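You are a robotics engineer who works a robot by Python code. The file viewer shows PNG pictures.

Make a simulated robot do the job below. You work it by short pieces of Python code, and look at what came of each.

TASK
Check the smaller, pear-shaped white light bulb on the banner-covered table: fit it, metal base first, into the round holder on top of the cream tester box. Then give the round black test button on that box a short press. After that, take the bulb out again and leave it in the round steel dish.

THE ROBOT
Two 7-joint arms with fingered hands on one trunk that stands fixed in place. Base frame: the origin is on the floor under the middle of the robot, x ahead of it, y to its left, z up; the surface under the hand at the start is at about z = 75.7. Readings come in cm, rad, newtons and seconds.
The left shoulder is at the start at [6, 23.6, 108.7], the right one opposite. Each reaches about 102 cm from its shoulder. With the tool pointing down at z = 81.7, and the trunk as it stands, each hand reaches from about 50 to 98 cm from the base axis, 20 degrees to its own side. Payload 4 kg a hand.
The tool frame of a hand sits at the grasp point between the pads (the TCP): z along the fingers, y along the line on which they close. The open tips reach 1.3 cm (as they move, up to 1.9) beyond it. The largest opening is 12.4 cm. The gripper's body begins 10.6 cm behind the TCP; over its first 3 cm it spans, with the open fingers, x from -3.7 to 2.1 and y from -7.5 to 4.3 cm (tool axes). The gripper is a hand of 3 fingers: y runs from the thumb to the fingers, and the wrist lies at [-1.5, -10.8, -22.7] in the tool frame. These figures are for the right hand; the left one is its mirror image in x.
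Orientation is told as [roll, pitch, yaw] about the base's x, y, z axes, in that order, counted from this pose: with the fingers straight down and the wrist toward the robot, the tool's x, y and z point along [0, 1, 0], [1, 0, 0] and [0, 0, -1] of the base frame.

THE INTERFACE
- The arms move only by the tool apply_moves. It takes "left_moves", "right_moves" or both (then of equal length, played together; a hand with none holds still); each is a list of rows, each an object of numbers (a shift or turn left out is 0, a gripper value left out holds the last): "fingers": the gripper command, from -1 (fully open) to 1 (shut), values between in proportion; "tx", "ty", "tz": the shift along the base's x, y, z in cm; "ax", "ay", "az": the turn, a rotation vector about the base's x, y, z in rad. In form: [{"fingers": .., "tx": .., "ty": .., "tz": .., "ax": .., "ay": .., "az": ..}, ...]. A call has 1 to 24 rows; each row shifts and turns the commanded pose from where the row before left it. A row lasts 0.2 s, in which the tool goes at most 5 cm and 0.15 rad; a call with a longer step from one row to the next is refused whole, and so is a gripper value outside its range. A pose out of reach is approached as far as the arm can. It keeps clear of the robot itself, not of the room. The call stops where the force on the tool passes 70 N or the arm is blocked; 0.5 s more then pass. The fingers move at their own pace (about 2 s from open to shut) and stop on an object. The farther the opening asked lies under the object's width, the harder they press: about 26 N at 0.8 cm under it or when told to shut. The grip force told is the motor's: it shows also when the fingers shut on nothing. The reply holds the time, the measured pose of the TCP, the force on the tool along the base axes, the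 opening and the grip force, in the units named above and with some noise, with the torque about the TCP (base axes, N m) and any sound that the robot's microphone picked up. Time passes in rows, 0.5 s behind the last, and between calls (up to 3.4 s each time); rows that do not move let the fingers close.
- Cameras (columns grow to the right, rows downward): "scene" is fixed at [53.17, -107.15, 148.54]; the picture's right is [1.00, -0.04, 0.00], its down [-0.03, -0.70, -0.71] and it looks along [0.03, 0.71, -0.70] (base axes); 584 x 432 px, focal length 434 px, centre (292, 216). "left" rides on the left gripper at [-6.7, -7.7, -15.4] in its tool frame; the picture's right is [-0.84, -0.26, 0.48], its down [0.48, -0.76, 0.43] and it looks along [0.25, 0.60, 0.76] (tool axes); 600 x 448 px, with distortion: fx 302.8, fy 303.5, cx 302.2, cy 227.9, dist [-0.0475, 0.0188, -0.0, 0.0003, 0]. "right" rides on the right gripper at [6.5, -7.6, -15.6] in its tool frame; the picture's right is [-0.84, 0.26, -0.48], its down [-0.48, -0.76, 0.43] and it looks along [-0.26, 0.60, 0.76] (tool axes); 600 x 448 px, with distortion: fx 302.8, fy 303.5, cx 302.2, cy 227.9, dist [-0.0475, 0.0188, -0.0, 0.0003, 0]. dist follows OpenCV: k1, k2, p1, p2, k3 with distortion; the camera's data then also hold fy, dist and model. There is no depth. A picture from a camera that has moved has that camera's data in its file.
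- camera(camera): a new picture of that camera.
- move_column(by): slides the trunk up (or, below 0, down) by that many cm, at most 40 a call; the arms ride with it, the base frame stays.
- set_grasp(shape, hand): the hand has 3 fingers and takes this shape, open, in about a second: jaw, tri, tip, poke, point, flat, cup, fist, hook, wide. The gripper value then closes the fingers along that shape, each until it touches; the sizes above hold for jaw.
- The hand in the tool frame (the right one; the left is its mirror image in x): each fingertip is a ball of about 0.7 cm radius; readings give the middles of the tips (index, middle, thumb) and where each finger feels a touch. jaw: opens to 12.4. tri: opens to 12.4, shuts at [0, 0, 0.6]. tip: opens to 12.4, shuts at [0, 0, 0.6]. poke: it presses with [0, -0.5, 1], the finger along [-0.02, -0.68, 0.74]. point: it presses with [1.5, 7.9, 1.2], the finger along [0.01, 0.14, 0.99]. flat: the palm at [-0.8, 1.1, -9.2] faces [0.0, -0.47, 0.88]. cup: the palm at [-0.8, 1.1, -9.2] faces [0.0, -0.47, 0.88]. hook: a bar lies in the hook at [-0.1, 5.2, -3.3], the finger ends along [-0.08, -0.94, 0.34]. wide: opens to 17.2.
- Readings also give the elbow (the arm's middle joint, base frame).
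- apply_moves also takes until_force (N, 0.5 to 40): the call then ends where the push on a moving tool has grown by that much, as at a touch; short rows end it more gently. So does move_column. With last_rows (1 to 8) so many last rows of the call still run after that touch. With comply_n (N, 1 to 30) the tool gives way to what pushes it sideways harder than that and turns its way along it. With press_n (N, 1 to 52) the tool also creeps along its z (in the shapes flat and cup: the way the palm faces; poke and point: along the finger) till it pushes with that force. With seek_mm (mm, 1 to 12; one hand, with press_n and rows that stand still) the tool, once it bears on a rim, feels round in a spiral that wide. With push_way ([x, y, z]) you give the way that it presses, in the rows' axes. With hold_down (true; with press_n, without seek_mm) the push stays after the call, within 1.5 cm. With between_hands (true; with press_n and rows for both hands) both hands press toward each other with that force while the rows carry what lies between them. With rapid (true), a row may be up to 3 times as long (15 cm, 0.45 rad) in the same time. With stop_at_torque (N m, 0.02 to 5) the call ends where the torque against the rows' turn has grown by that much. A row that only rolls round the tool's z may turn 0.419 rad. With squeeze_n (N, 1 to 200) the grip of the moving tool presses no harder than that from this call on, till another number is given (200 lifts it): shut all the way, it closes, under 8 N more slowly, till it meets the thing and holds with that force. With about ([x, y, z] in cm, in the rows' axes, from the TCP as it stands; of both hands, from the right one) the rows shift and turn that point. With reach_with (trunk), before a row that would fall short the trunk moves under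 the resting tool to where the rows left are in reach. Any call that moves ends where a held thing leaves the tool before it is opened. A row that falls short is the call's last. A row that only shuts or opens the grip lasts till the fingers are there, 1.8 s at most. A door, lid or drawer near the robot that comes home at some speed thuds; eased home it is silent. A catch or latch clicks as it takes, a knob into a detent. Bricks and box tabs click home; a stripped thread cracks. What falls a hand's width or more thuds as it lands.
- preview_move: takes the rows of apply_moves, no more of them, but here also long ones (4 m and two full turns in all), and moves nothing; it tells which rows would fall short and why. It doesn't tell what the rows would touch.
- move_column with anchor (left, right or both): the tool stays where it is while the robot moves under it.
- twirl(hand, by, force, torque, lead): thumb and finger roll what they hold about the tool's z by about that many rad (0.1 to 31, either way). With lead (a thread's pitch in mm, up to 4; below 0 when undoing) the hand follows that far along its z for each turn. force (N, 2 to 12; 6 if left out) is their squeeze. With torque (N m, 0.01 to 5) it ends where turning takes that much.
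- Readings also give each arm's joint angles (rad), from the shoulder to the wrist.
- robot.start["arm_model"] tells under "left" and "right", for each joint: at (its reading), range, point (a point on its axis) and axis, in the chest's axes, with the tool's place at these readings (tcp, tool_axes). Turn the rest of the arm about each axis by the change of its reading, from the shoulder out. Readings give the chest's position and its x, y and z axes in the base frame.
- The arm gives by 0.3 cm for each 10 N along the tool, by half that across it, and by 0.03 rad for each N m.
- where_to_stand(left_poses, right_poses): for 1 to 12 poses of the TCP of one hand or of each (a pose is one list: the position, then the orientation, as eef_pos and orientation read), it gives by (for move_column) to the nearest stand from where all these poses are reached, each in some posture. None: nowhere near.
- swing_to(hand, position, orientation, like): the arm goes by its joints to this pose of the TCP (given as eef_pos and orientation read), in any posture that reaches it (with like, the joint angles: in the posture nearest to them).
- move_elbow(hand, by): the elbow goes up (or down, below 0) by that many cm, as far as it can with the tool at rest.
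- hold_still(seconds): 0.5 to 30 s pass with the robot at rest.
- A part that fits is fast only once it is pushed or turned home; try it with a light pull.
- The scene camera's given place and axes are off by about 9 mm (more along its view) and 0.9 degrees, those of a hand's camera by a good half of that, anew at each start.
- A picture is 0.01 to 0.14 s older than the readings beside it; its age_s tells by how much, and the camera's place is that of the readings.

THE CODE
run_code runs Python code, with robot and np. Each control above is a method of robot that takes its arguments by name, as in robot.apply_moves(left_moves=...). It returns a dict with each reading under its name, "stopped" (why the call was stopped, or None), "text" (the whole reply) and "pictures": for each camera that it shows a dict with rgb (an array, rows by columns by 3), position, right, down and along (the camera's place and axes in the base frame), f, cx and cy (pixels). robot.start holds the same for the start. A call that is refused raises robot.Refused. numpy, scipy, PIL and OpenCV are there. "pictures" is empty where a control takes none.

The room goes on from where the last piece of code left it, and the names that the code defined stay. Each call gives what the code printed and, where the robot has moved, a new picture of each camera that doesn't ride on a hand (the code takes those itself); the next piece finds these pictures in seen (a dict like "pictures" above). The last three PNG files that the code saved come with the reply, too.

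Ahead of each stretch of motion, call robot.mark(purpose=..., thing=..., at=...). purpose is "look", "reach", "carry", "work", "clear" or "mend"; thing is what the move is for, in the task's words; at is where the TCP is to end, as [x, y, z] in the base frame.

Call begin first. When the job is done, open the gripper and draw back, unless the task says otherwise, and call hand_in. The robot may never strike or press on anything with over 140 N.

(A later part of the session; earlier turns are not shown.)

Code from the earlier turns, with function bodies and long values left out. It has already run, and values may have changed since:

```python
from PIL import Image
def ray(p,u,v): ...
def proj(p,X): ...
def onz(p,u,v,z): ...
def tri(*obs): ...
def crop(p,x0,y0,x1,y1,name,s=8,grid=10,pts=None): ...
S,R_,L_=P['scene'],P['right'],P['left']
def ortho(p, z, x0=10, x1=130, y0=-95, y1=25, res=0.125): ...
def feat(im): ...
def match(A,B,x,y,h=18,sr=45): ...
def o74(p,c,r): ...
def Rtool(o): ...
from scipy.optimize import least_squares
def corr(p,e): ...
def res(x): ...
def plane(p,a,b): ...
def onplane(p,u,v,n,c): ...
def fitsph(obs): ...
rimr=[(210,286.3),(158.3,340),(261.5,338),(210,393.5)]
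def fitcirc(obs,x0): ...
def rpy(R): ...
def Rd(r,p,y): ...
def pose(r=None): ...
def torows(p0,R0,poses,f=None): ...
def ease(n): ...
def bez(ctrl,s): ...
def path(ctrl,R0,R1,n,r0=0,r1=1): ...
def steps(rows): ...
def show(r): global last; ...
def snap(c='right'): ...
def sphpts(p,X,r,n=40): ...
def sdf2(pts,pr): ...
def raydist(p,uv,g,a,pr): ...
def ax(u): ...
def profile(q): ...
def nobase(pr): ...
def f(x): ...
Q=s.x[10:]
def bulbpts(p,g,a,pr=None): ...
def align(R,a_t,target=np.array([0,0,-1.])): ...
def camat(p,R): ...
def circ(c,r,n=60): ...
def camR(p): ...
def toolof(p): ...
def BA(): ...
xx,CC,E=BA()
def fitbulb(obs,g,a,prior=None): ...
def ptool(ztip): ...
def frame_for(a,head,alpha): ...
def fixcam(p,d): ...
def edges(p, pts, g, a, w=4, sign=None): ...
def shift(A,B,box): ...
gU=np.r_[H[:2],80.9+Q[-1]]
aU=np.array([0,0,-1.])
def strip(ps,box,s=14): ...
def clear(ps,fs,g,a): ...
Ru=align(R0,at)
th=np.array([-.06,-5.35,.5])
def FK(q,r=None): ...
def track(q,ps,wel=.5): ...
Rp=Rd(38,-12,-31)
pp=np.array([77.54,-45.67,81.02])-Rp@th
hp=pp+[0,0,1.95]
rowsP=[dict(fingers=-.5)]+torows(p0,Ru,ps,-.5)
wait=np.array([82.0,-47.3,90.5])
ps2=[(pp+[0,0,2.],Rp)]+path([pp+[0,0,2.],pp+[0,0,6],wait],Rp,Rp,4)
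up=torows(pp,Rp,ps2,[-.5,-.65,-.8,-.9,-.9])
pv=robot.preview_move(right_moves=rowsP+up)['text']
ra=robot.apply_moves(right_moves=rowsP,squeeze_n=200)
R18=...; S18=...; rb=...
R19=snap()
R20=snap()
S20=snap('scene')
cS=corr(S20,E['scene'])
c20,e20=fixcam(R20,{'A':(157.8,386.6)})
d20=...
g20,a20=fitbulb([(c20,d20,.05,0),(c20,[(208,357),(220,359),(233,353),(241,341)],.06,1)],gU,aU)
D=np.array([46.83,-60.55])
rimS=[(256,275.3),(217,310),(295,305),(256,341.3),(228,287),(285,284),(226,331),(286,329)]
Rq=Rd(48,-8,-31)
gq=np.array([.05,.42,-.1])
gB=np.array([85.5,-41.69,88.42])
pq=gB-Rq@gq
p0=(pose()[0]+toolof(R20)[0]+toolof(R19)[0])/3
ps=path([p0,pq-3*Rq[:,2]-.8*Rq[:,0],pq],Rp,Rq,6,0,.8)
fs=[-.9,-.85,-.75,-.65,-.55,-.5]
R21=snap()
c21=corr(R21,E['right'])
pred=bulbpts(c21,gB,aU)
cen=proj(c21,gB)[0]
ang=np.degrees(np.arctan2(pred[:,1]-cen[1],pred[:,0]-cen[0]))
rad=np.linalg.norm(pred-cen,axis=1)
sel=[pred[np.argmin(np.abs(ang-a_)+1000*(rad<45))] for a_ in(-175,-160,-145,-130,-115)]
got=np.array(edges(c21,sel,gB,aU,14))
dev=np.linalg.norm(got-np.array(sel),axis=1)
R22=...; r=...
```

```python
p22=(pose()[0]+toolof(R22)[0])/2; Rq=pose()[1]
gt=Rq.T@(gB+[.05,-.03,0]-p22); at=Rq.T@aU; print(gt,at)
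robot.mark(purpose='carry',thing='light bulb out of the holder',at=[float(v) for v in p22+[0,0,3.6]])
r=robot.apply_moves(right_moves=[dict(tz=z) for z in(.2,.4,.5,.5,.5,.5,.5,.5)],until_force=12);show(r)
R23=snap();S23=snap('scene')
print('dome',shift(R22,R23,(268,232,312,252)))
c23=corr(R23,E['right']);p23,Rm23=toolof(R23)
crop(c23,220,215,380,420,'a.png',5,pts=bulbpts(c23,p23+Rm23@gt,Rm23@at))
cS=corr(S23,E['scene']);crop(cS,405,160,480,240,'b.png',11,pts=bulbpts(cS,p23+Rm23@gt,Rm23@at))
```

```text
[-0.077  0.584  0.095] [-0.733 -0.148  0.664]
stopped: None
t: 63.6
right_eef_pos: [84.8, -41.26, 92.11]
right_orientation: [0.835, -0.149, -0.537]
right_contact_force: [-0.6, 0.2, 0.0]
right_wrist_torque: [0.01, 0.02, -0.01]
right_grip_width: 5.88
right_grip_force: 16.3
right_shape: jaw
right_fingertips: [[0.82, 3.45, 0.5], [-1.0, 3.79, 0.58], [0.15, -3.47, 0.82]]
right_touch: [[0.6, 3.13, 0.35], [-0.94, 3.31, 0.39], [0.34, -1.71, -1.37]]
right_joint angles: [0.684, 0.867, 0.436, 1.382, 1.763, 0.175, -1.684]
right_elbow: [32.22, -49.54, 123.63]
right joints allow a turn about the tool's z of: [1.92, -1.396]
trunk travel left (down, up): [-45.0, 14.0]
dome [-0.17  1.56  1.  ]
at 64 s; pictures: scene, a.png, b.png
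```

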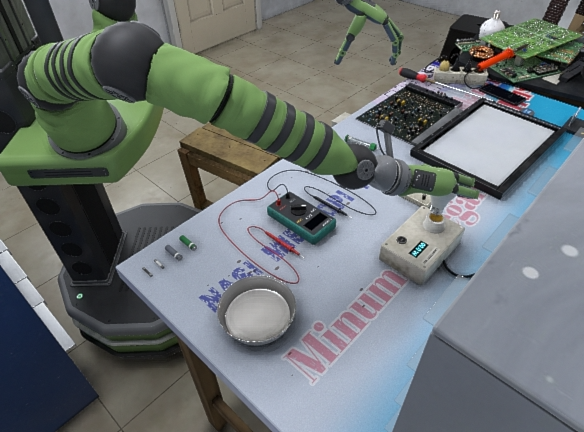

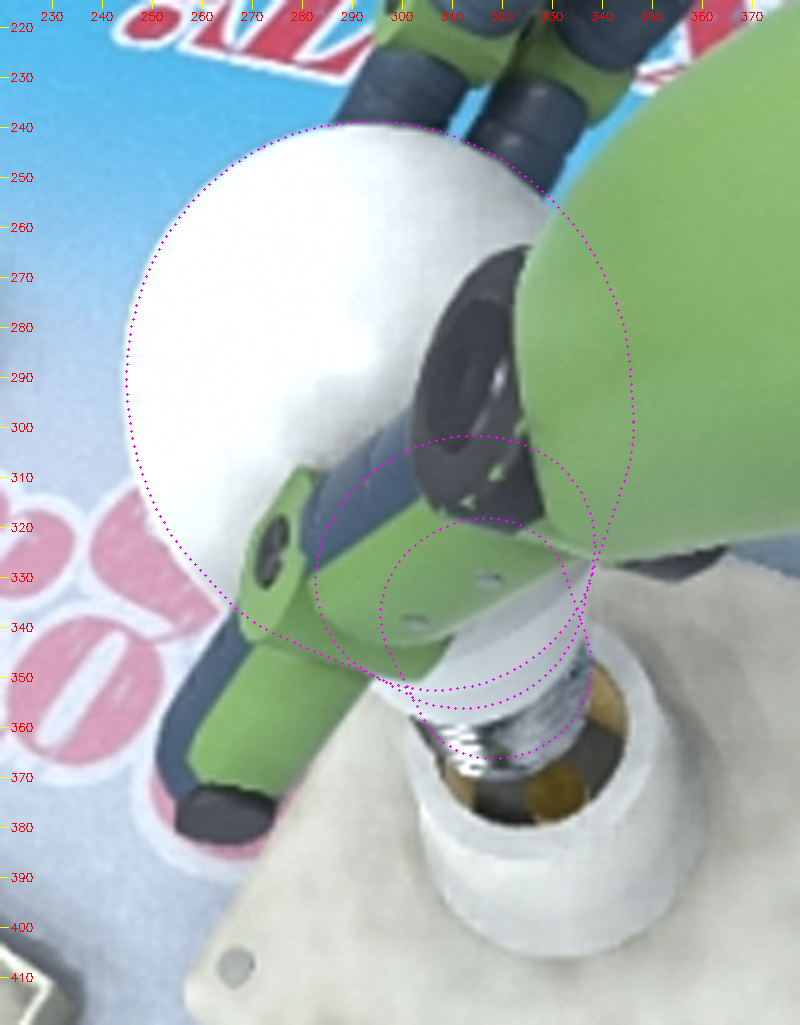

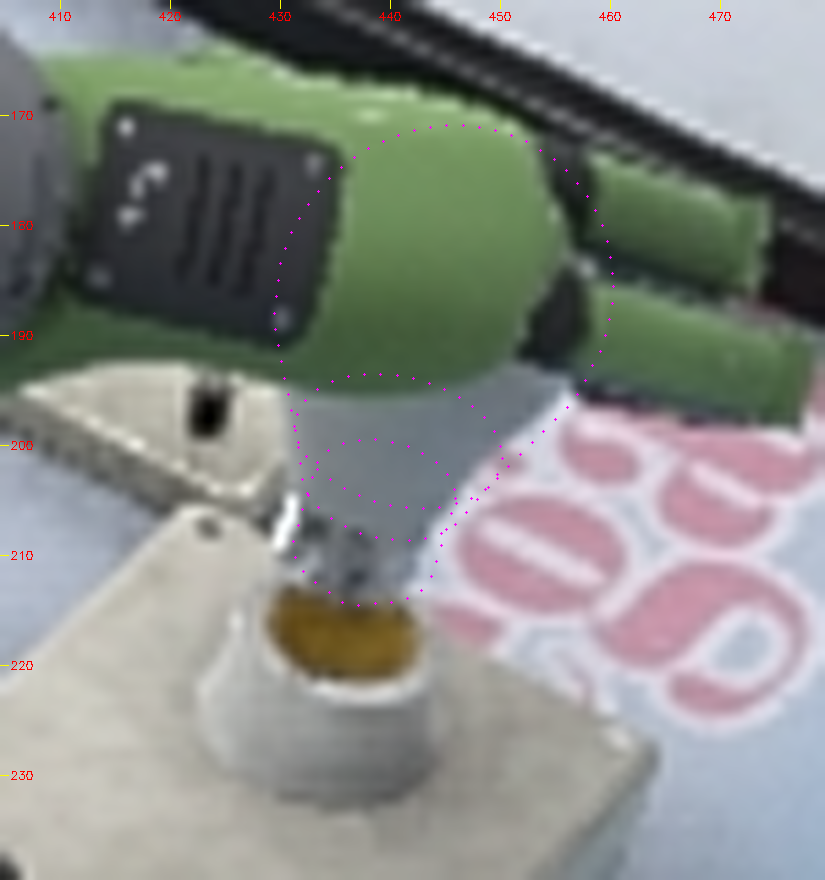

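```python
g_=p23+Rm23@gt;a_=Rm23@at
dome=edges(c23,[(294,239),(277,242),(262,250.5),(252,262),(246.5,276),(244.8,290),(247,306),(254,323),(310,241.5),(324,249)],g_,a_,2)
g23,a23=fitbulb([(c23,dome+[(337.7,350),(334.5,360),(327,367),(317,369.8),(308,367)],.04,0),(c23,[(311,360),(321,357.3),(330,350.5),(335.5,341)],.05,1),(cS,[(430.5,198),(431.5,204),(454.5,196),(449,201),(444,207.5),(442.3,211.5)],.12,0)],g_,a_)
gt=Rm23.T@(g23-p23);at=Rm23.T@a23;print(gt,at)
def Rdish(head):
    f=lambda r_: (Rd(r_[0],0,head)@at)[2]+np.sin(np.radians(14.0))
    return Rd(least_squares(f,[-28.]).x[0],0,head)
DP=np.array([[0,75.9],[5.5,75.9],[6.05,76.2],[6.3,76.7],[7.0,79.3],[7.4,79.8]])
def ddist(X):
    q=np.c_[np.linalg.norm(X[:,:2]-D,axis=1),X[:,2]];a=DP[1:-1];ab=DP[2:]-a
    t=np.clip(((q[:,None]-a)*ab).sum(-1)/(ab*ab).sum(-1),0,1)
    return np.linalg.norm(q[:,None]-(a+t[...,None]*ab),axis=-1).min(1)
def hand(w):
    return np.array([[.85,w,.5],[-.9,w,.5],[.95,w+1.45,-1.3],[-1,w+1.45,-1.3],[1.1,w+1.7,-4.2],[0,-w-.15,.7],[0,-w+1.2,-1.7]]),np.array([.75,.75,.85,.85,.9,.85,.9])
D=np.array([46.85,-60.55]); Rdd=Rdish(-28); ad=Rdd@at; print(np.degrees(rpy(Rdd)),ad)
best=None
for dx in np.arange(-3,3.01,.1):
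    for dy in np.arange(-3,3.01,.1):
        g=np.r_[D+[dx,dy],75.9+2.95]; p=g-Rdd@gt; Hh,rr=hand(4.45)
        ch=ddist(p+Hh@Rdd.T)-rr; cb=ddist(np.array([g-.35*ad,g+7.2*ad]))-[2.95,.45]
        sh=5.7-np.linalg.norm((g+6.3*ad)[:2]-D)
        v=min(ch.min(),cb.min(),sh)
        if best is None or v>best[0]: best=(v,dx,dy,ch,cb,sh,p,g)
print(best); pd_=best[6]
p0=(p23+pose()[0])/2; hd=pd_+[0,0,4.0]
ps=path([p0,p0+[-1.5,-1,7],hd+[6,3,13],hd+[0,0,6],hd],Rm23,Rdd,20,.06,.85)
rows=torows(p0,Rm23,ps);print(steps(rows))
for p,R in ps:
    print(p.round(1),'tip',(p+R@(gt+Q[-1]*at)).round(1),'wrist',(p+R@[-1.5,-10.8,-22.7]).round(1),'cam',(p+R@[6.5,-7.6,-15.6]).round(1))
print(robot.preview_move(right_moves=rows+[dict(tz=-4)])['text'])
```

```text
cost 2.9853621946170703 [ 0.1  0.2  0.3  0.3  0.2 -0.8 -0.3 -0.4 -0.2 -0.5  0.5 -0.4 -0.4  0.2
  0.3  0.9  0.2 -0.2  0.2 -0.4 -0.7 -0.6 -1.1  0.6  0.2 -0.4  0.1  0.3
 -0.1  0.1]
[ 0.001  0.4   -0.067] [-0.731 -0.163  0.663]
[-28.022   0.    -28.   ] [-0.593 -0.768 -0.242]
(np.float64(0.2571543975960672), np.float64(0.30000000000000293), np.float64(1.5000000000000036), array([1.696, 2.364, 0.335, 1.27 , 1.343, 0.257, 1.643]), array([1.804, 0.277]), np.float64(0.9090560179308529), array([ 46.782, -58.891,  78.791]), array([ 47.15, -59.05,  78.85]))
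(np.float64(4.445155175978811), np.float64(0.1124517970376311))
[ 84.6 -41.4  92.7] tip [ 84.8 -41.6  85.2] wrist [ 64.5 -50.2 105.1] cam [ 72.6 -42.6 106.7]
[ 84.1 -41.7  93.4] tip [ 84.3 -41.9  85.9] wrist [ 64.  -50.5 105.8] cam [ 72.  -42.9 107.4]
[ 83.  -42.3  94.1] tip [ 82.9 -42.8  86.7] wrist [ 63.3 -50.4 107.5] cam [ 71.4 -42.8 108.5]
[ 81.3 -43.1  94.8] tip [ 80.9 -44.   87.4] wrist [ 62.2 -50.3 109.5] cam [ 70.3 -42.6 109.7]
[ 78.9 -44.1  95.3] tip [ 78.2 -45.6  88. ] wrist [ 60.5 -50.2 111.4] cam [ 68.7 -42.6 110.6]
[ 75.9 -45.5  95.6] tip [ 74.8 -47.6  88.5] wrist [ 58.4 -50.2 113. ] cam [ 66.5 -42.8 111.3]
[ 72.3 -47.2  95.6] tip [ 70.8 -49.8  88.7] wrist [ 55.8 -50.3 114.3] cam [ 63.9 -43.  111.5]
[ 68.4 -48.9  95.3] tip [ 66.5 -52.1  88.8] wrist [ 53.1 -50.3 115.2] cam [ 60.9 -43.4 111.3]
[ 64.4 -50.8  94.7] tip [ 62.1 -54.5  88.7] wrist [ 50.4 -50.2 115.6] cam [ 58.  -43.7 110.6]
[ 60.6 -52.5  93.8] tip [ 57.8 -56.8  88.3] wrist [ 47.9 -49.9 115.4] cam [ 55.1 -44.  109.4]
[ 57.  -54.1  92.7] tip [ 53.9 -58.8  87.8] wrist [ 45.8 -49.5 114.7] cam [ 52.6 -44.2 107.7]
[ 54.  -55.5  91.4] tip [ 50.6 -60.6  87.2] wrist [ 44.2 -48.8 113.6] cam [ 50.6 -44.2 105.7]
[ 51.6 -56.6  90.1] tip [ 47.9 -62.1  86.5] wrist [ 43.1 -48.  112.2] cam [ 49.1 -44.1 103.5]
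[ 49.7 -57.5  88.7] tip [ 45.9 -63.2  85.8] wrist [ 42.6 -47.  110.4] cam [ 48.  -43.9 101.2]
[ 48.5 -58.1  87.4] tip [ 44.4 -64.   85.2] wrist [ 42.5 -45.9 108.6] cam [ 47.4 -43.6  98.8]
[ 47.6 -58.5  86.1] tip [ 43.5 -64.5  84.4] wrist [ 42.5 -45.2 106.9] cam [ 47.1 -43.4  96.9]
[ 47.1 -58.7  85.1] tip [ 43.  -64.7  83.3] wrist [ 42.  -45.4 105.8] cam [ 46.6 -43.6  95.8]
[ 46.9 -58.8  84.1] tip [ 42.8 -64.8  82.3] wrist [ 41.8 -45.5 104.9] cam [ 46.3 -43.7  94.8]
[ 46.8 -58.9  83.4] tip [ 42.7 -64.8  81.6] wrist [ 41.7 -45.6 104.1] cam [ 46.2 -43.8  94.1]
[ 46.8 -58.9  82.8] tip [ 42.7 -64.9  81. ] wrist [ 41.6 -45.6 103.5] cam [ 46.2 -43.8  93.5]
every row is in reach
right fingertips at the last pose, as now bent (base frame): [[50.2, -60.1, 78.0], [49.7, -61.7, 78.8], [43.7, -57.5, 78.1]]
at 64 s; pictures: scene
```

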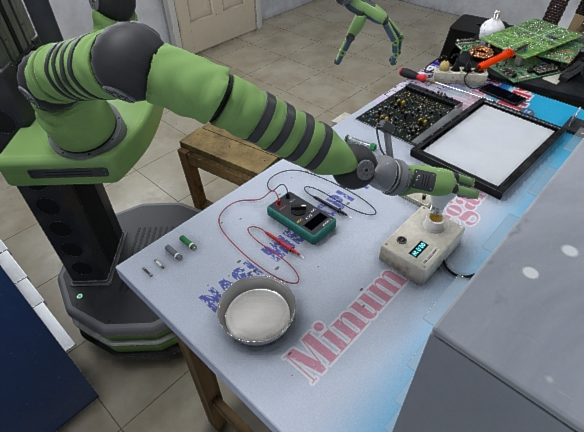

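```python
robot.mark(purpose='carry',thing='light bulb to the round steel dish',at=[float(v) for v in pd_])
r=robot.apply_moves(right_moves=rows);show(r)
R24=snap();S24=snap('scene');p24,Rm24=toolof(R24);print(p24,hd)
c24=corr(R24,E['right']);cS=corr(S24,E['scene'])
print('dome',shift(R23,R24,(268,232,312,252)))
crop(c24,150,200,450,448,'a.png',4,20,pts=np.vstack([bulbpts(c24,p24+Rm24@gt,Rm24@at),proj(c24,circ(np.r_[D,79.8],7.4,200))]))
crop(cS,200,240,320,355,'b.png',8,pts=bulbpts(cS,p24+Rm24@gt,Rm24@at))
```

```text
stopped: None
t: 68.0
right_eef_pos: [47.03, -58.78, 82.92]
right_orientation: [-0.48, 0.004, -0.488]
right_contact_force: [0.2, 0.4, -1.1]
right_wrist_torque: [0.0, 0.01, -0.01]
right_grip_width: 5.7
right_grip_force: 15.5
right_shape: jaw
right_fingertips: [[0.82, 3.45, 0.5], [-0.91, 3.82, 0.54], [-0.01, -3.33, 0.76]]
right_touch: [[0.71, 3.08, 0.46], [-0.82, 3.26, 0.54], [0.32, -1.67, -1.4]]
right_joint angles: [0.201, 0.49, -0.419, 2.194, 0.777, -0.593, -1.126]
right_elbow: [26.89, -40.5, 137.84]
right joints allow a turn about the tool's z of: [5.934, -3.84]
trunk travel left (down, up): [-45.0, 14.0]
[ 46.94  -59.02   82.893] [ 46.782 -58.891  82.791]
dome [-2.15  1.39  0.93]
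at 68 s; pictures: scene, a.png, b.png
```

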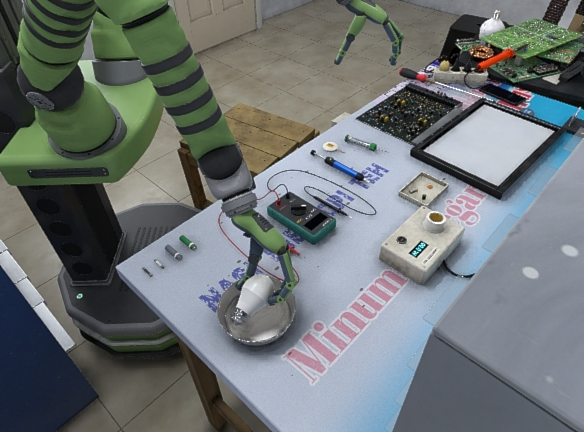

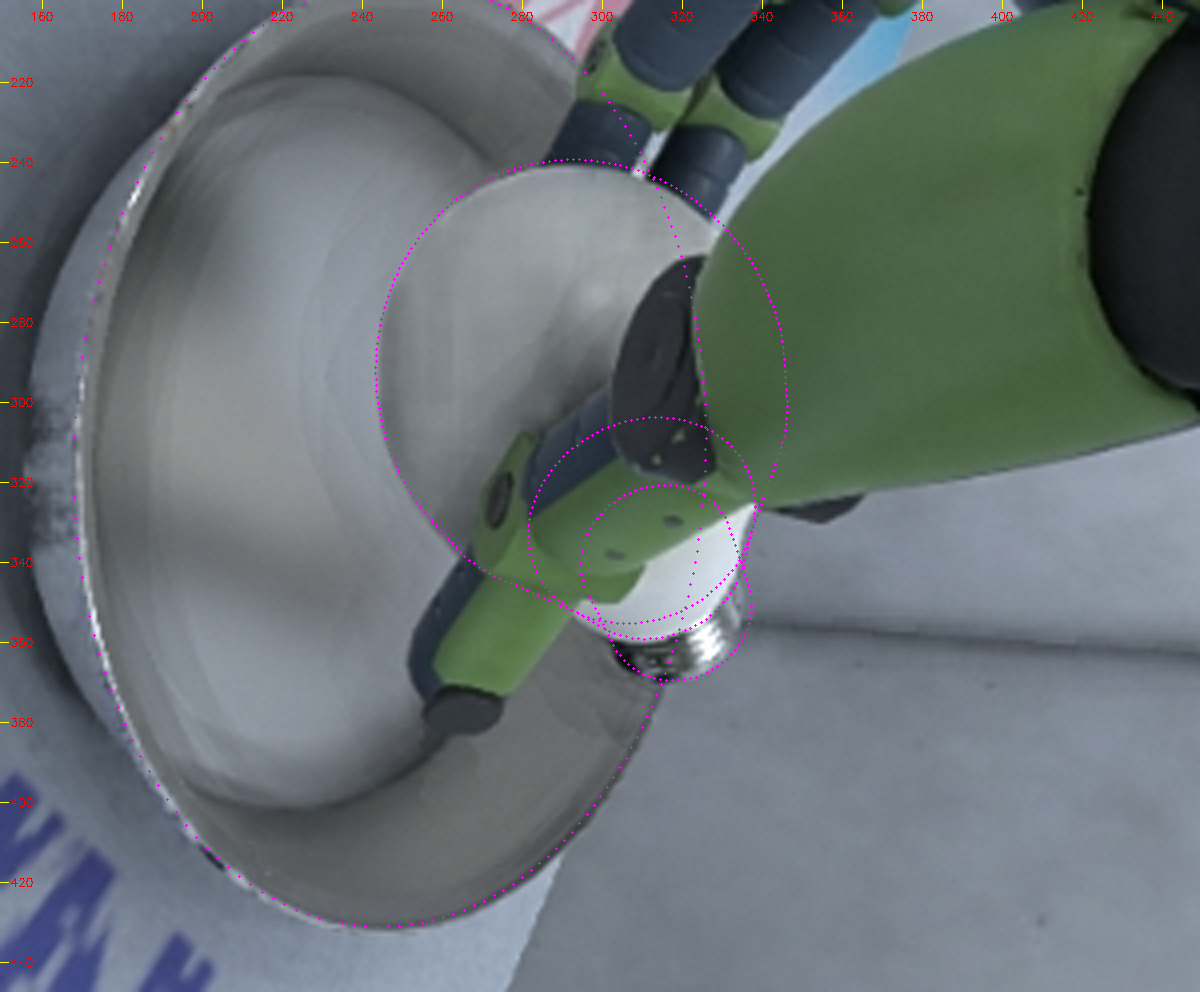

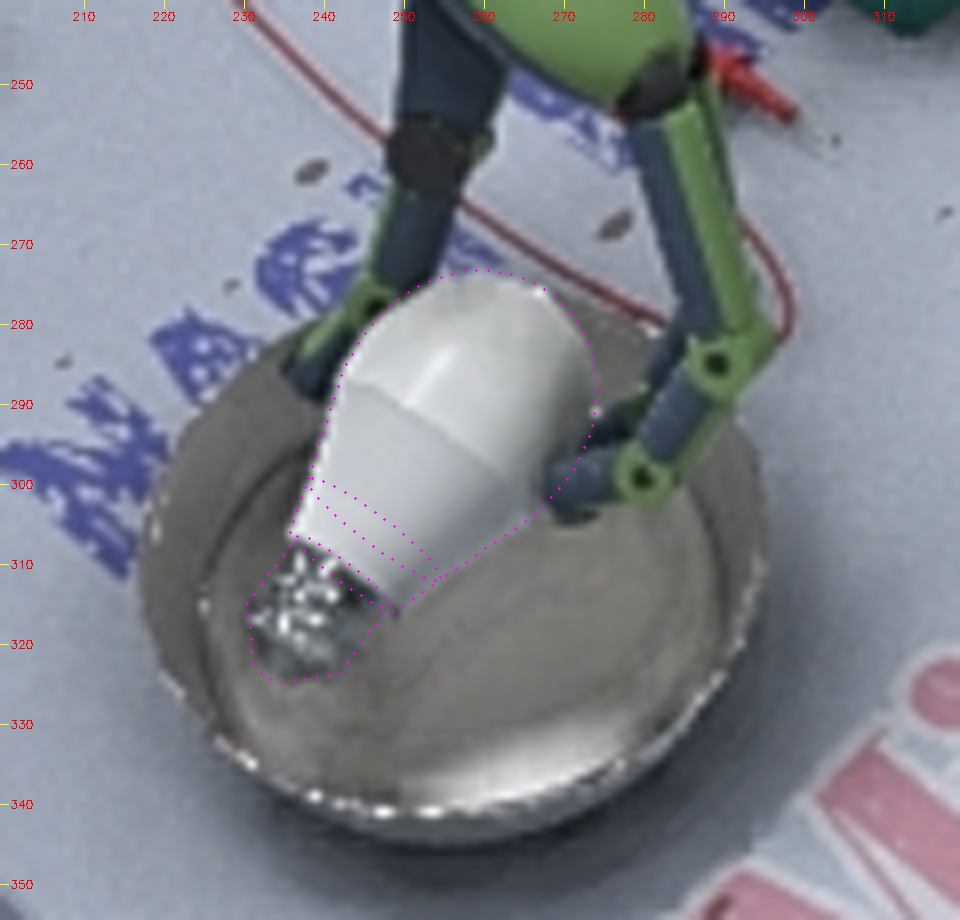

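```python
p0=(p24+pose()[0])/2; dd=pd_-p0
tz=np.array([.5]*6+[.4,.3,.2,.2,.15]); 
rows=[dict(tx=float(dd[0]/3) if i<3 else 0.,ty=float(dd[1]/3) if i<3 else 0.,tz=-float(z)) for i,z in enumerate(tz)]
print(dd,tz.sum())
robot.mark(purpose='carry',thing='light bulb into the round steel dish',at=[float(v) for v in pd_])
r=robot.apply_moves(right_moves=rows+[dict(tz=0.)]*2,until_force=2.5);show(r)
R25=snap();S25=snap('scene');p25,Rm25=toolof(R25);print(p25,pd_)
Image.fromarray(R25['rgb']).resize((1200,896),Image.LANCZOS).save('a.png')
crop(S25,200,240,320,355,'b.png',8)
```

```text
[-0.203  0.009 -4.115] 4.250000000000001
stopped: stopped in row 8 (right hand): the force on the tool changed by as much as was asked; the commanded pose now lies on the row's line, as far along as the tool got
t: 70.0
right_eef_pos: [46.65, -58.77, 80.12]
right_orientation: [-0.48, 0.003, -0.488]
right_contact_force: [-0.7, -0.1, -0.3]
right_wrist_torque: [0.02, -0.02, -0.01]
right_grip_width: 5.73
right_grip_force: 16.1
right_shape: jaw
right_fingertips: [[0.87, 3.48, 0.46], [-0.88, 3.7, 0.53], [0.06, -3.49, 0.83]]
right_touch: [[0.62, 2.91, 0.46], [-0.8, 3.29, 0.35], [0.16, -1.81, -1.43]]
right_joint angles: [0.267, 0.548, -0.37, 2.19, 0.703, -0.637, -1.049]
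right_elbow: [28.55, -41.62, 136.05]
right joints allow a turn about the tool's z of: [5.934, -3.84]
trunk travel left (down, up): [-45.0, 14.0]
stopped in row 8 (right hand): the force on the tool changed by as much as was asked; the commanded pose now lies on the row's line, as far along as the tool got
[ 46.713 -59.114  80.196] [ 46.782 -58.891  78.791]
at 70 s; pictures: scene, a.png, b.png
```

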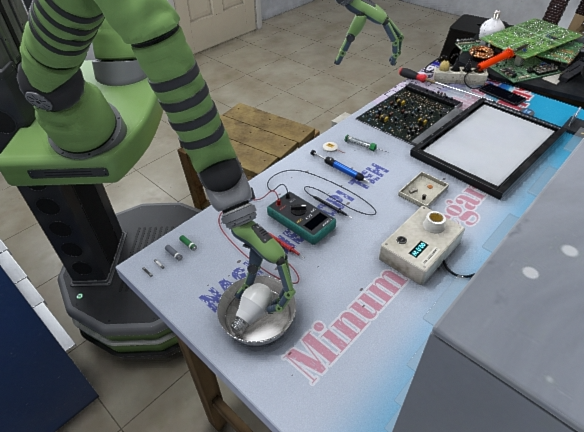

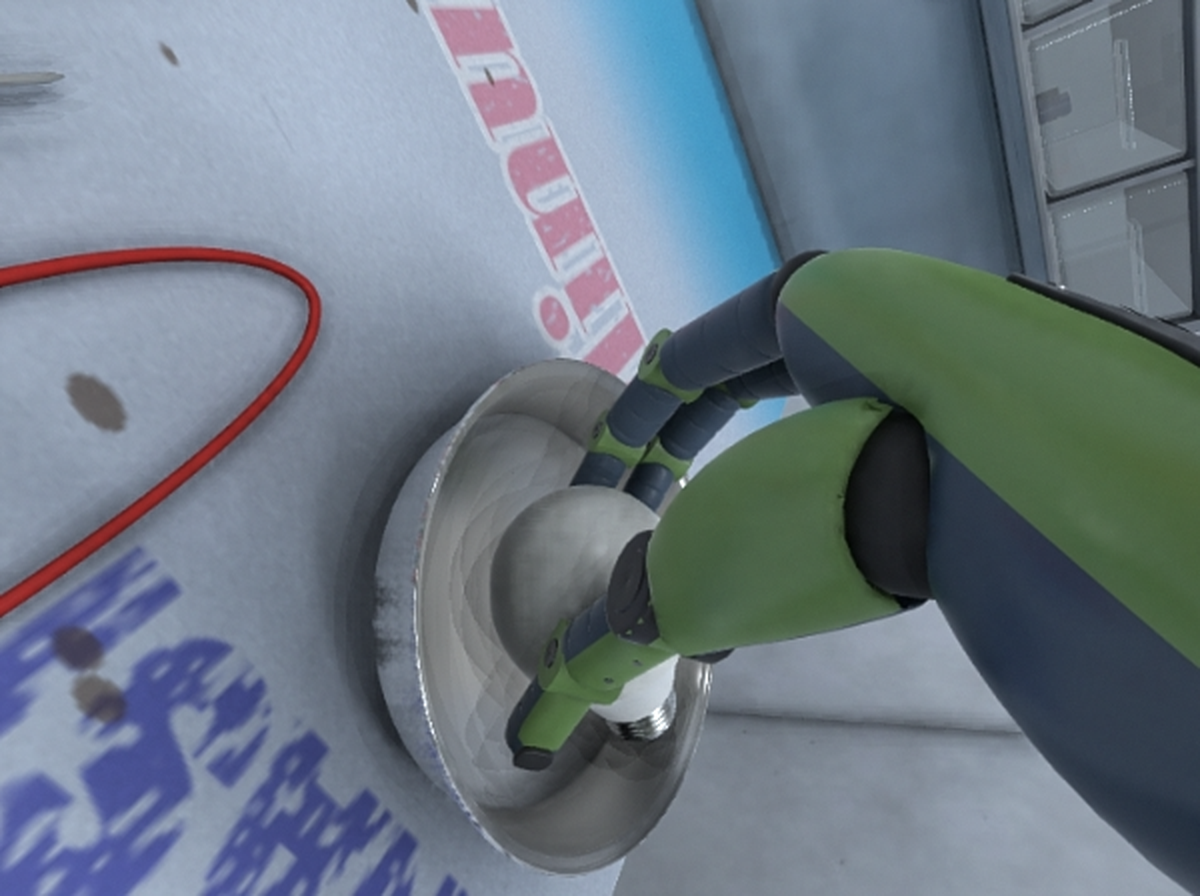

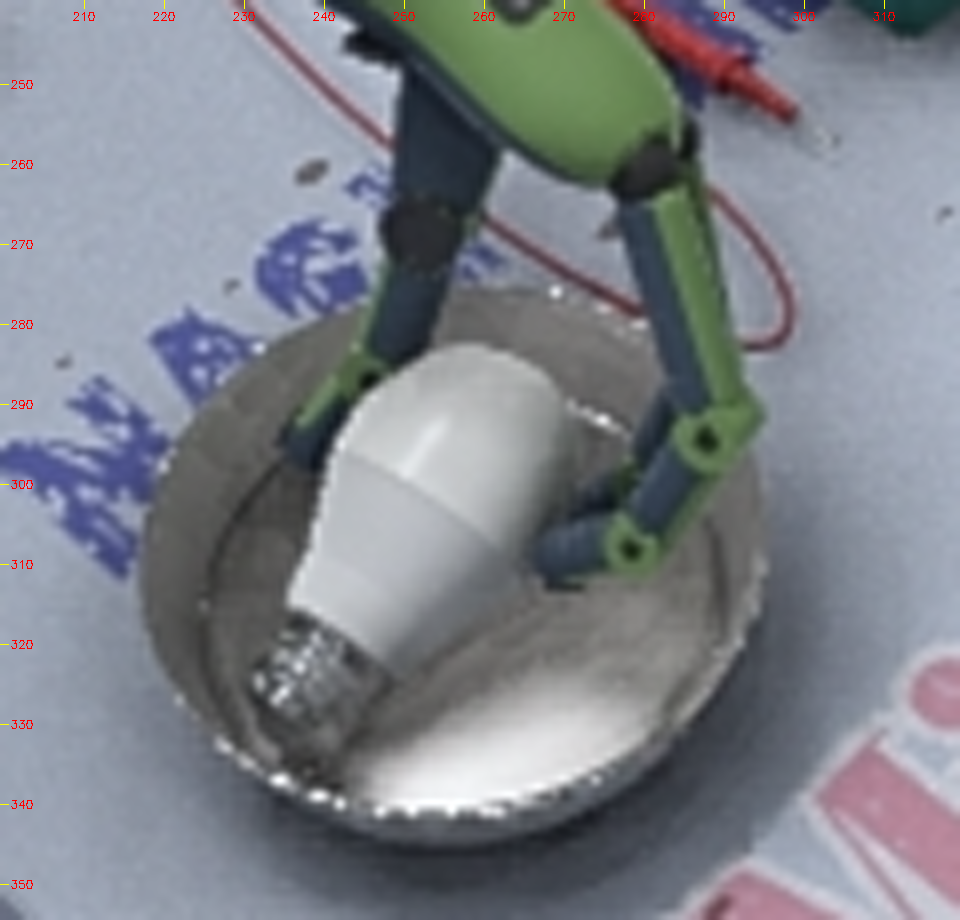

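```python
c25=corr(R25,E['right']);cS=corr(S25,E['scene'])
ring={'S':[(259,288.3),(224.5,316),(289.5,314),(236,296),(282,296.5)],'R0':[(207,298),(163.8,341),(248.5,338),(205,385)],'R1':[(0,355),(40,364),(70,387),(88,420),(91,445)]}
print(fitcirc([(CC[k],v) for k,v in ring.items()]+[(c24,[(226,218),(250,222.5),(270,237),(220,401.5),(245,396),(200,396)])],[47,-60,76.5,6]))
g_=p25+Rm25@gt;a_=Rm25@at
dome=edges(c25,[(294,242.5),(277,245.5),(262,254),(252,266),(246.5,280),(245.3,293),(247.5,309),(254,324),(310,245),(324,252.5)],g_,a_,2)
g25,a25=fitbulb([(c25,dome+[(338,351),(335,361),(327.5,368),(318,370.3),(308.5,367.5)],.04,0),(cS,[(258.5,282.3),(251,284),(266,285.5),(270.5,291),(240.5,297),(238.5,306),(235.5,315),(263,313.5),(256,319),(249,324),(231,323),(246,328)],.1,0)],g_,a_)
print(g25,a25,'in tool',Rm25.T@(g25-p25),Rm25.T@a25)
for s_ in(6.57,7.56): X=g25+s_*a25;print(X,np.linalg.norm(X[:2]-D))
Hh,rr=hand(3.6);X=p25+Hh@Rm25.T;print(np.c_[np.linalg.norm(X[:,:2]-D,axis=1),X[:,2]])
print('dish shift',shift(S,S25,(214,320,300,350)))
crop(cS,200,240,320,355,'b.png',8,pts=np.vstack([bulbpts(cS,g25,a25),proj(cS,circ(np.r_[D,79.8],7.4,100))]))
```

```text
(array([ 46.852, -60.557,  77.004,   6.307]), array([-0.07 ,  0.054, -0.047,  0.01 ,  0.003, -0.01 ,  0.095, -0.011,
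       -0.035,  0.002,  0.047, -0.02 , -0.004, -0.007, -0.018,  0.001,
        0.073, -0.014, -0.015, -0.035]))
cost 6.356855771120868 [ 0.9  0.1  0.4  0.7  0.3 -0.8 -0.1 -0.7 -0.1 -0.8  0.2 -0.   0.   0.
  0.4  0.3  0.6 -1.4 -1.4  0.8 -0.3 -0.2 -0.8 -0.1 -0.7  0.2  1.6 -0.3
 -0.   0.1 -0.  -0.2]
[ 46.909 -59.289  80.283] [-0.574 -0.778 -0.255] in tool [-0.096  0.255 -0.049] [-0.729 -0.141  0.67 ]
[ 43.135 -64.399  78.607] 5.349455630222499
[ 42.566 -65.169  78.354] 6.299674218473087
[[ 3.289 79.346]
 [ 2.809 80.157]
 [ 5.012 80.889]
 [ 4.358 81.793]
 [ 6.116 83.388]
 [ 4.632 79.589]
 [ 3.761 81.71 ]]
dish shift [1.71 0.57 0.64]
at 70 s; pictures: b.png
```

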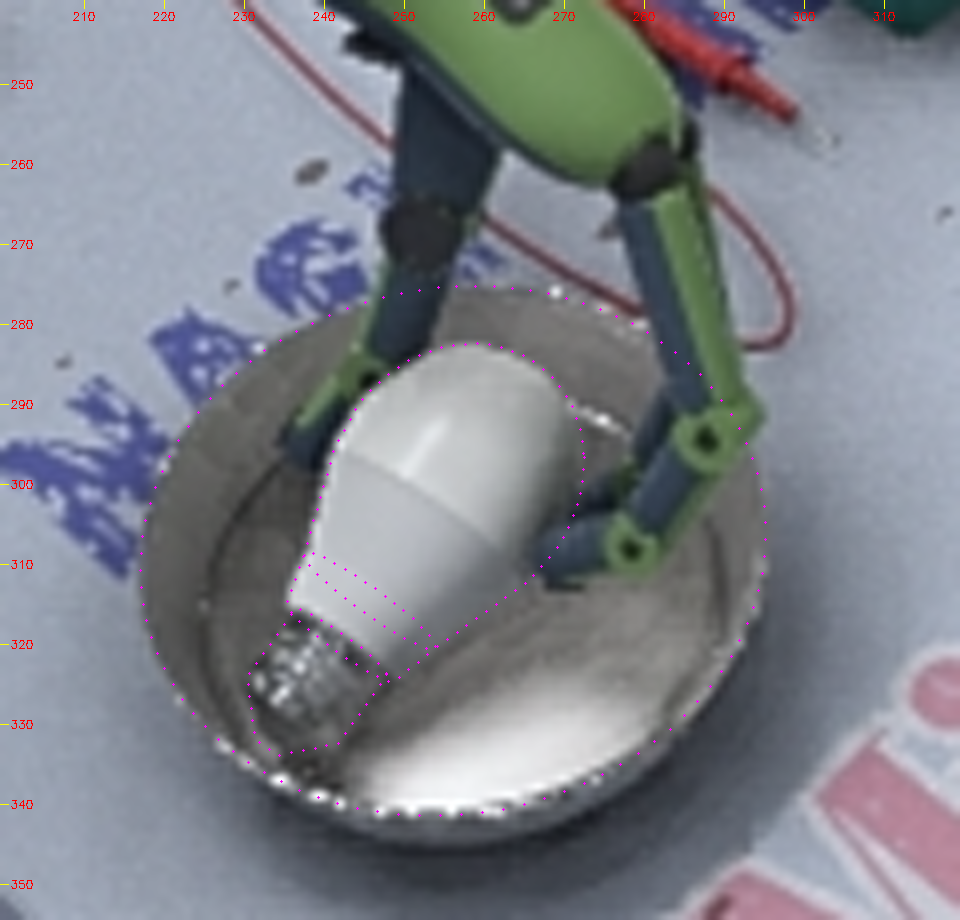

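```python
robot.mark(purpose='carry',thing='light bulb into the round steel dish',at=[47.05,-58.5,79.4])
rows=[dict(tx=.18,ty=.22,tz=-.05),dict(tx=.18,ty=.22,tz=-.15)]+[dict(tz=-.16)]*8
r=robot.apply_moves(right_moves=rows,until_force=2.5);show(r)
R26=snap();S26=snap('scene');p26,Rm26=toolof(R26);print(p26)
crop(R26,180,170,400,448,'a.png',4,20)
crop(S26,200,240,320,355,'b.png',8)
```

```text
stopped: stopped in row 4 (right hand): the force on the tool changed by as much as was asked; the commanded pose now lies on the row's line, as far along as the tool got
t: 71.3
right_eef_pos: [46.88, -58.59, 80.01]
right_orientation: [-0.481, 0.002, -0.489]
right_contact_force: [0.7, -0.6, 0.7]
right_wrist_torque: [0.0, 0.01, 0.0]
right_grip_width: 5.72
right_grip_force: 16.2
right_shape: jaw
right_fingertips: [[0.87, 3.48, 0.46], [-0.88, 3.7, 0.53], [0.06, -3.49, 0.83]]
right_touch: [[0.63, 3.0, 0.53], [-0.9, 3.36, 0.44], [0.22, -1.82, -1.39]]
right_joint angles: [0.257, 0.555, -0.37, 2.189, 0.716, -0.641, -1.052]
right_elbow: [28.87, -41.31, 135.66]
right joints allow a turn about the tool's z of: [5.934, -3.84]
trunk travel left (down, up): [-45.0, 14.0]
stopped in row 4 (right hand): the force on the tool changed by as much as was asked; the commanded pose now lies on the row's line, as far along as the tool got
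[ 46.876 -58.76   80.065]
at 71 s; pictures: scene, a.png, b.png
```

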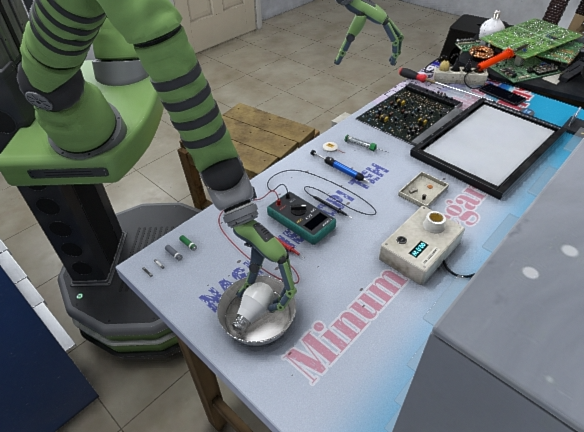

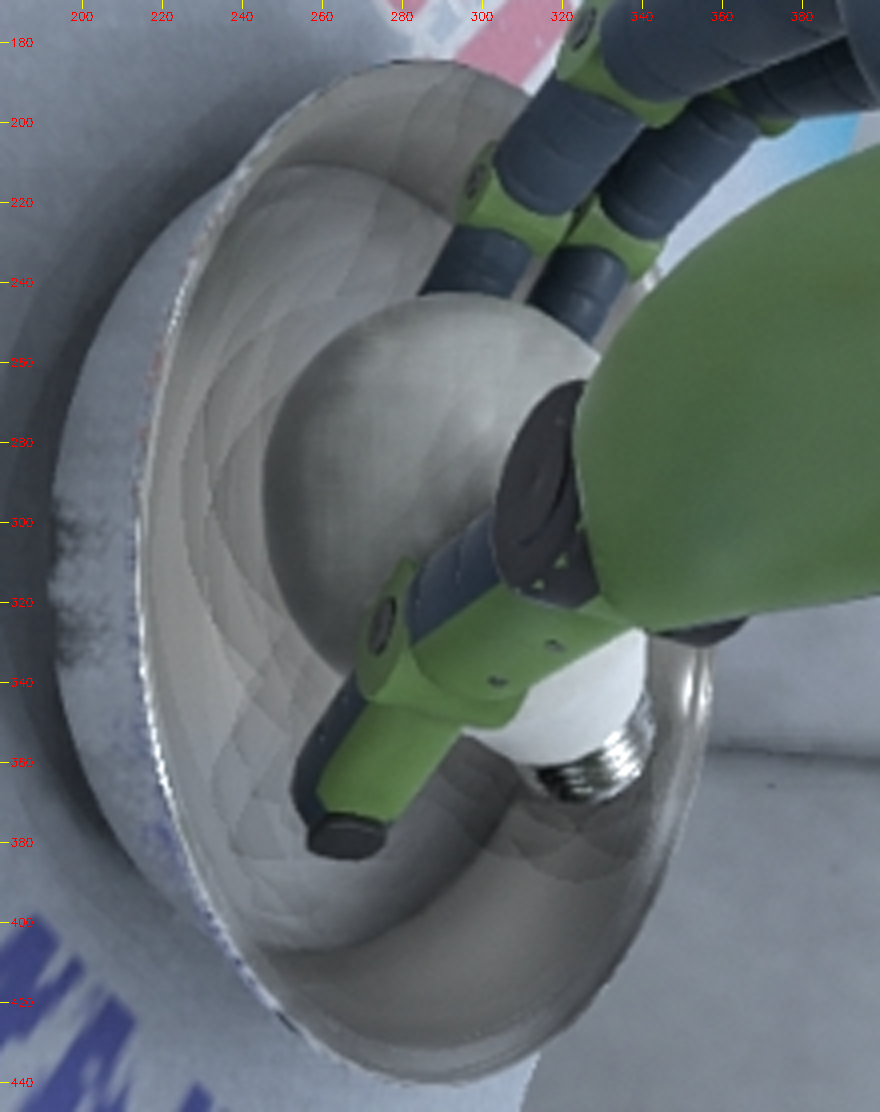

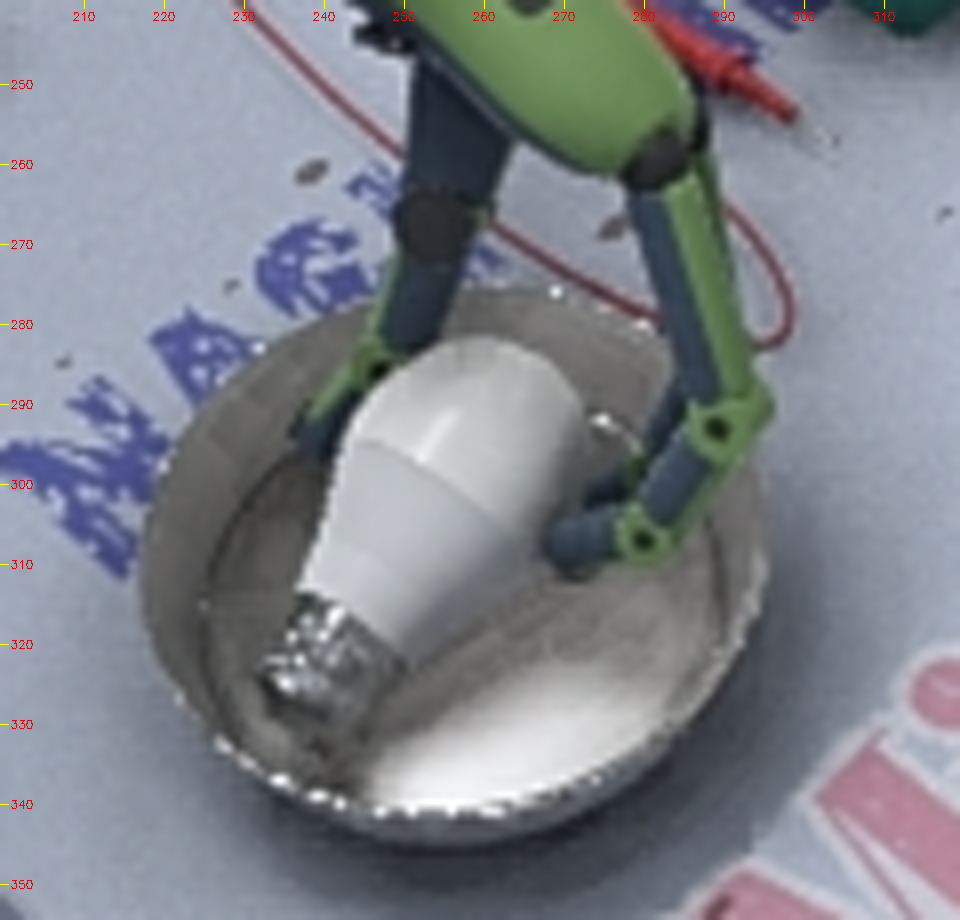

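```python
p0=(p26+pose()[0])/2; R0=pose()[1]; pe=p0-13*R0[:,2]+[0,0,5]
robot.mark(purpose='clear',thing='light bulb in the round steel dish',at=[float(v) for v in pe])
ps=path([p0,p0-7*R0[:,2],pe],R0,R0,8)
rows=[dict(fingers=-.08),dict(fingers=-.28)]+torows(p0,R0,ps,[-.28,-.32,-.45,-.65,-.85,-1,-1,-1])
r=robot.apply_moves(right_moves=rows);show(r)
R27=snap();S27=snap('scene')
Image.fromarray(R27['rgb']).resize((1200,896),Image.LANCZOS).save('a.png')
crop(S27,200,240,320,355,'b.png',8)
Image.fromarray(S27['rgb']).resize((1168,864),Image.LANCZOS).save('c.png')
```

```text
stopped: None
t: 74.6
right_eef_pos: [49.83, -53.26, 96.49]
right_orientation: [-0.481, 0.003, -0.488]
right_contact_force: [-0.5, -1.1, 0.0]
right_wrist_torque: [0.0, 0.01, 0.02]
right_grip_width: 11.84
right_grip_force: 0.1
right_shape: jaw
right_fingertips: [[0.77, 6.89, 0.54], [-0.88, 6.96, 0.5], [0.01, -6.87, 0.19]]
right_joint angles: [-0.105, 0.223, -0.464, 2.178, 1.424, -0.642, -1.756]
right_elbow: [18.64, -36.82, 144.33]
right joints allow a turn about the tool's z of: [5.585, -0.349]
trunk travel left (down, up): [-45.0, 14.0]
at 75 s; pictures: scene, a.png, b.png, c.png
```

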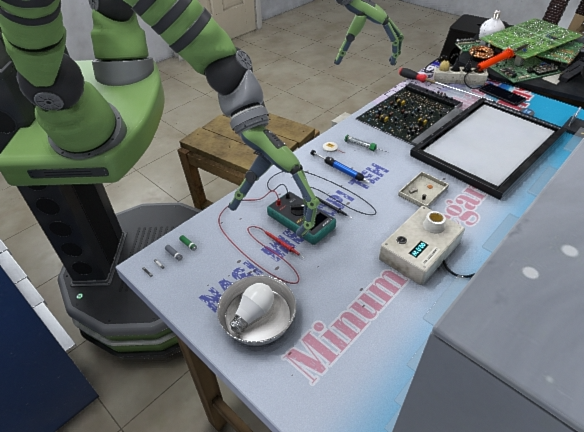

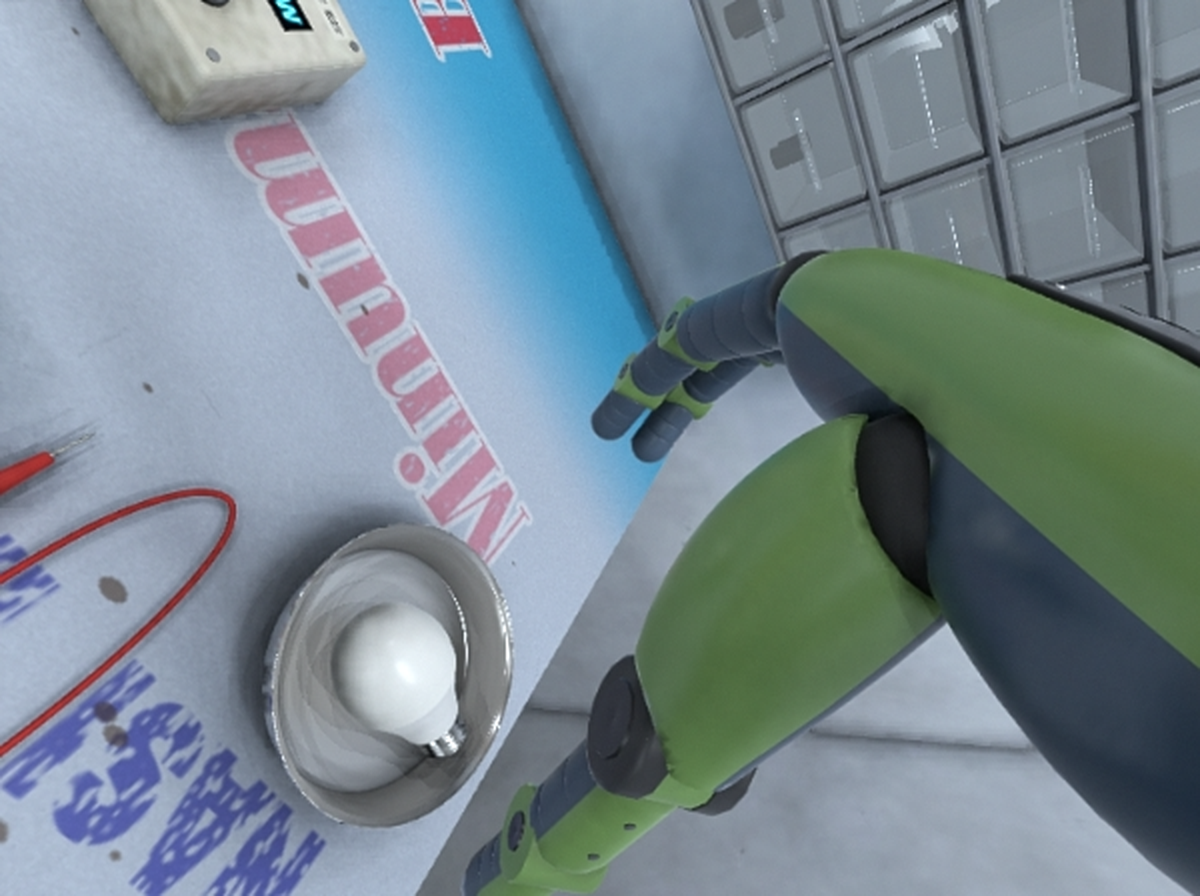

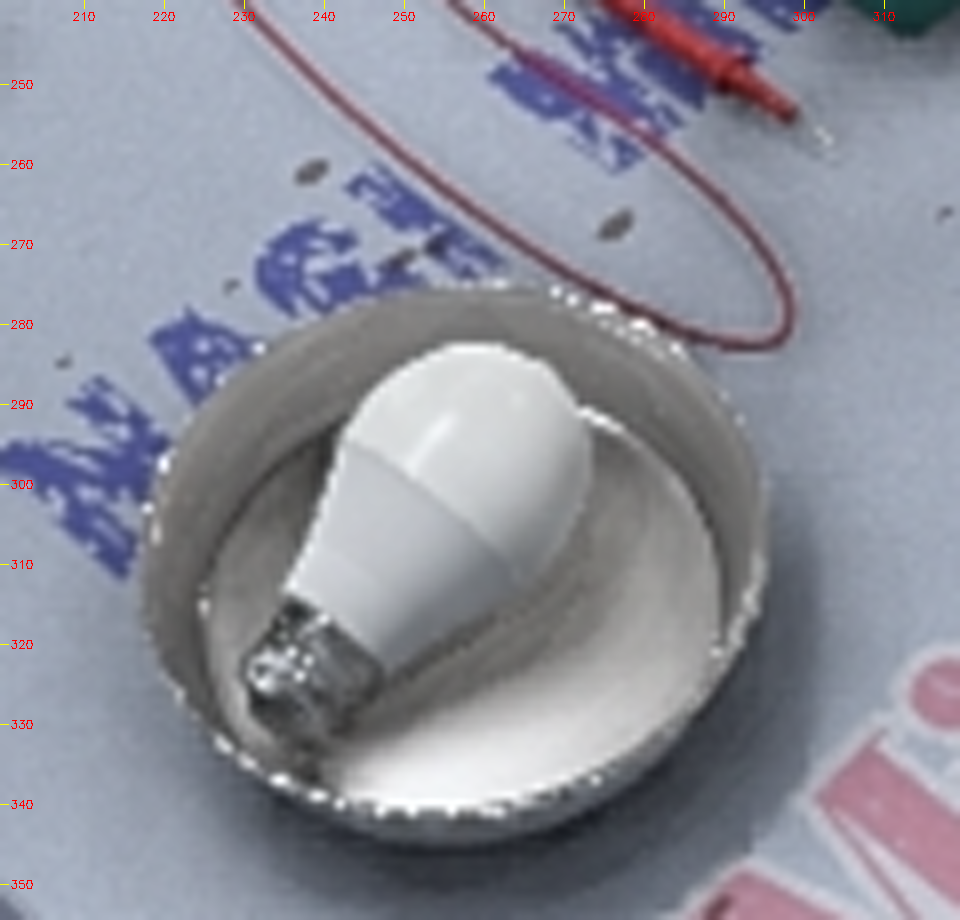

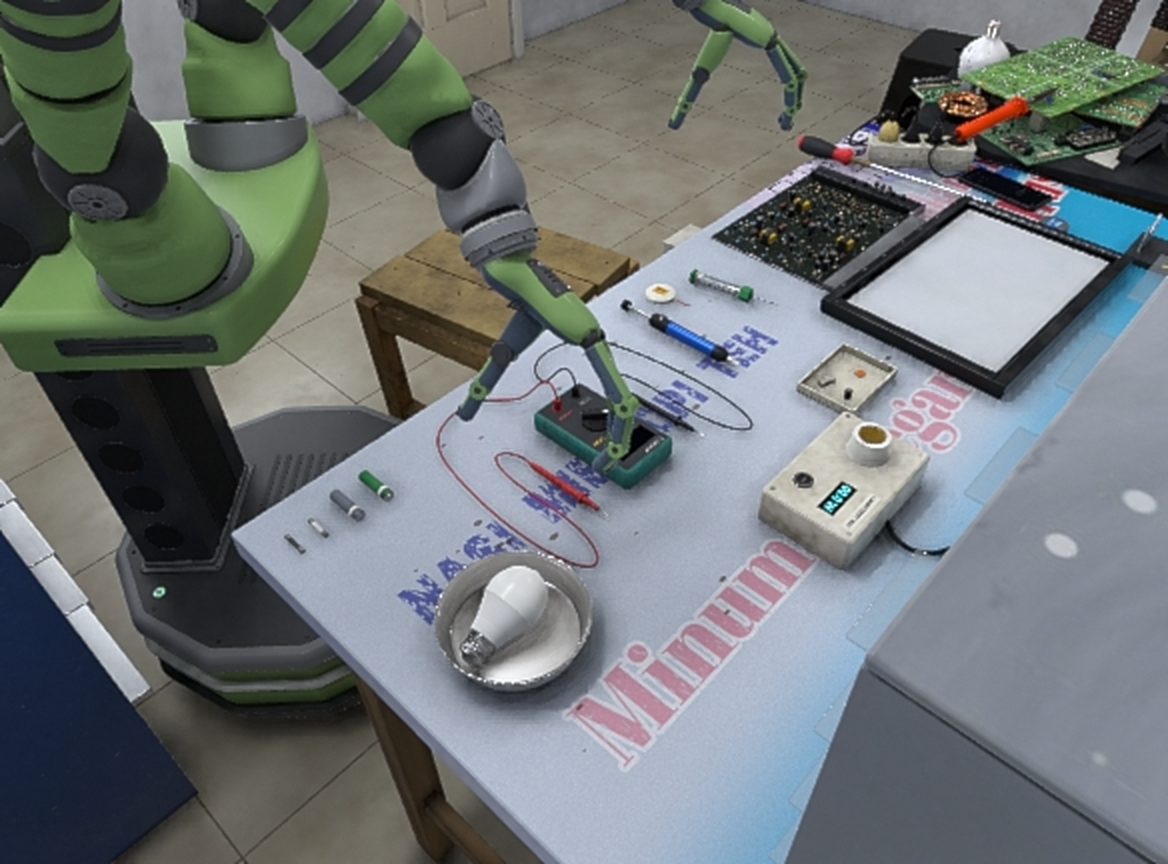

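Request:
hand_in()

```text
Handed in.
```

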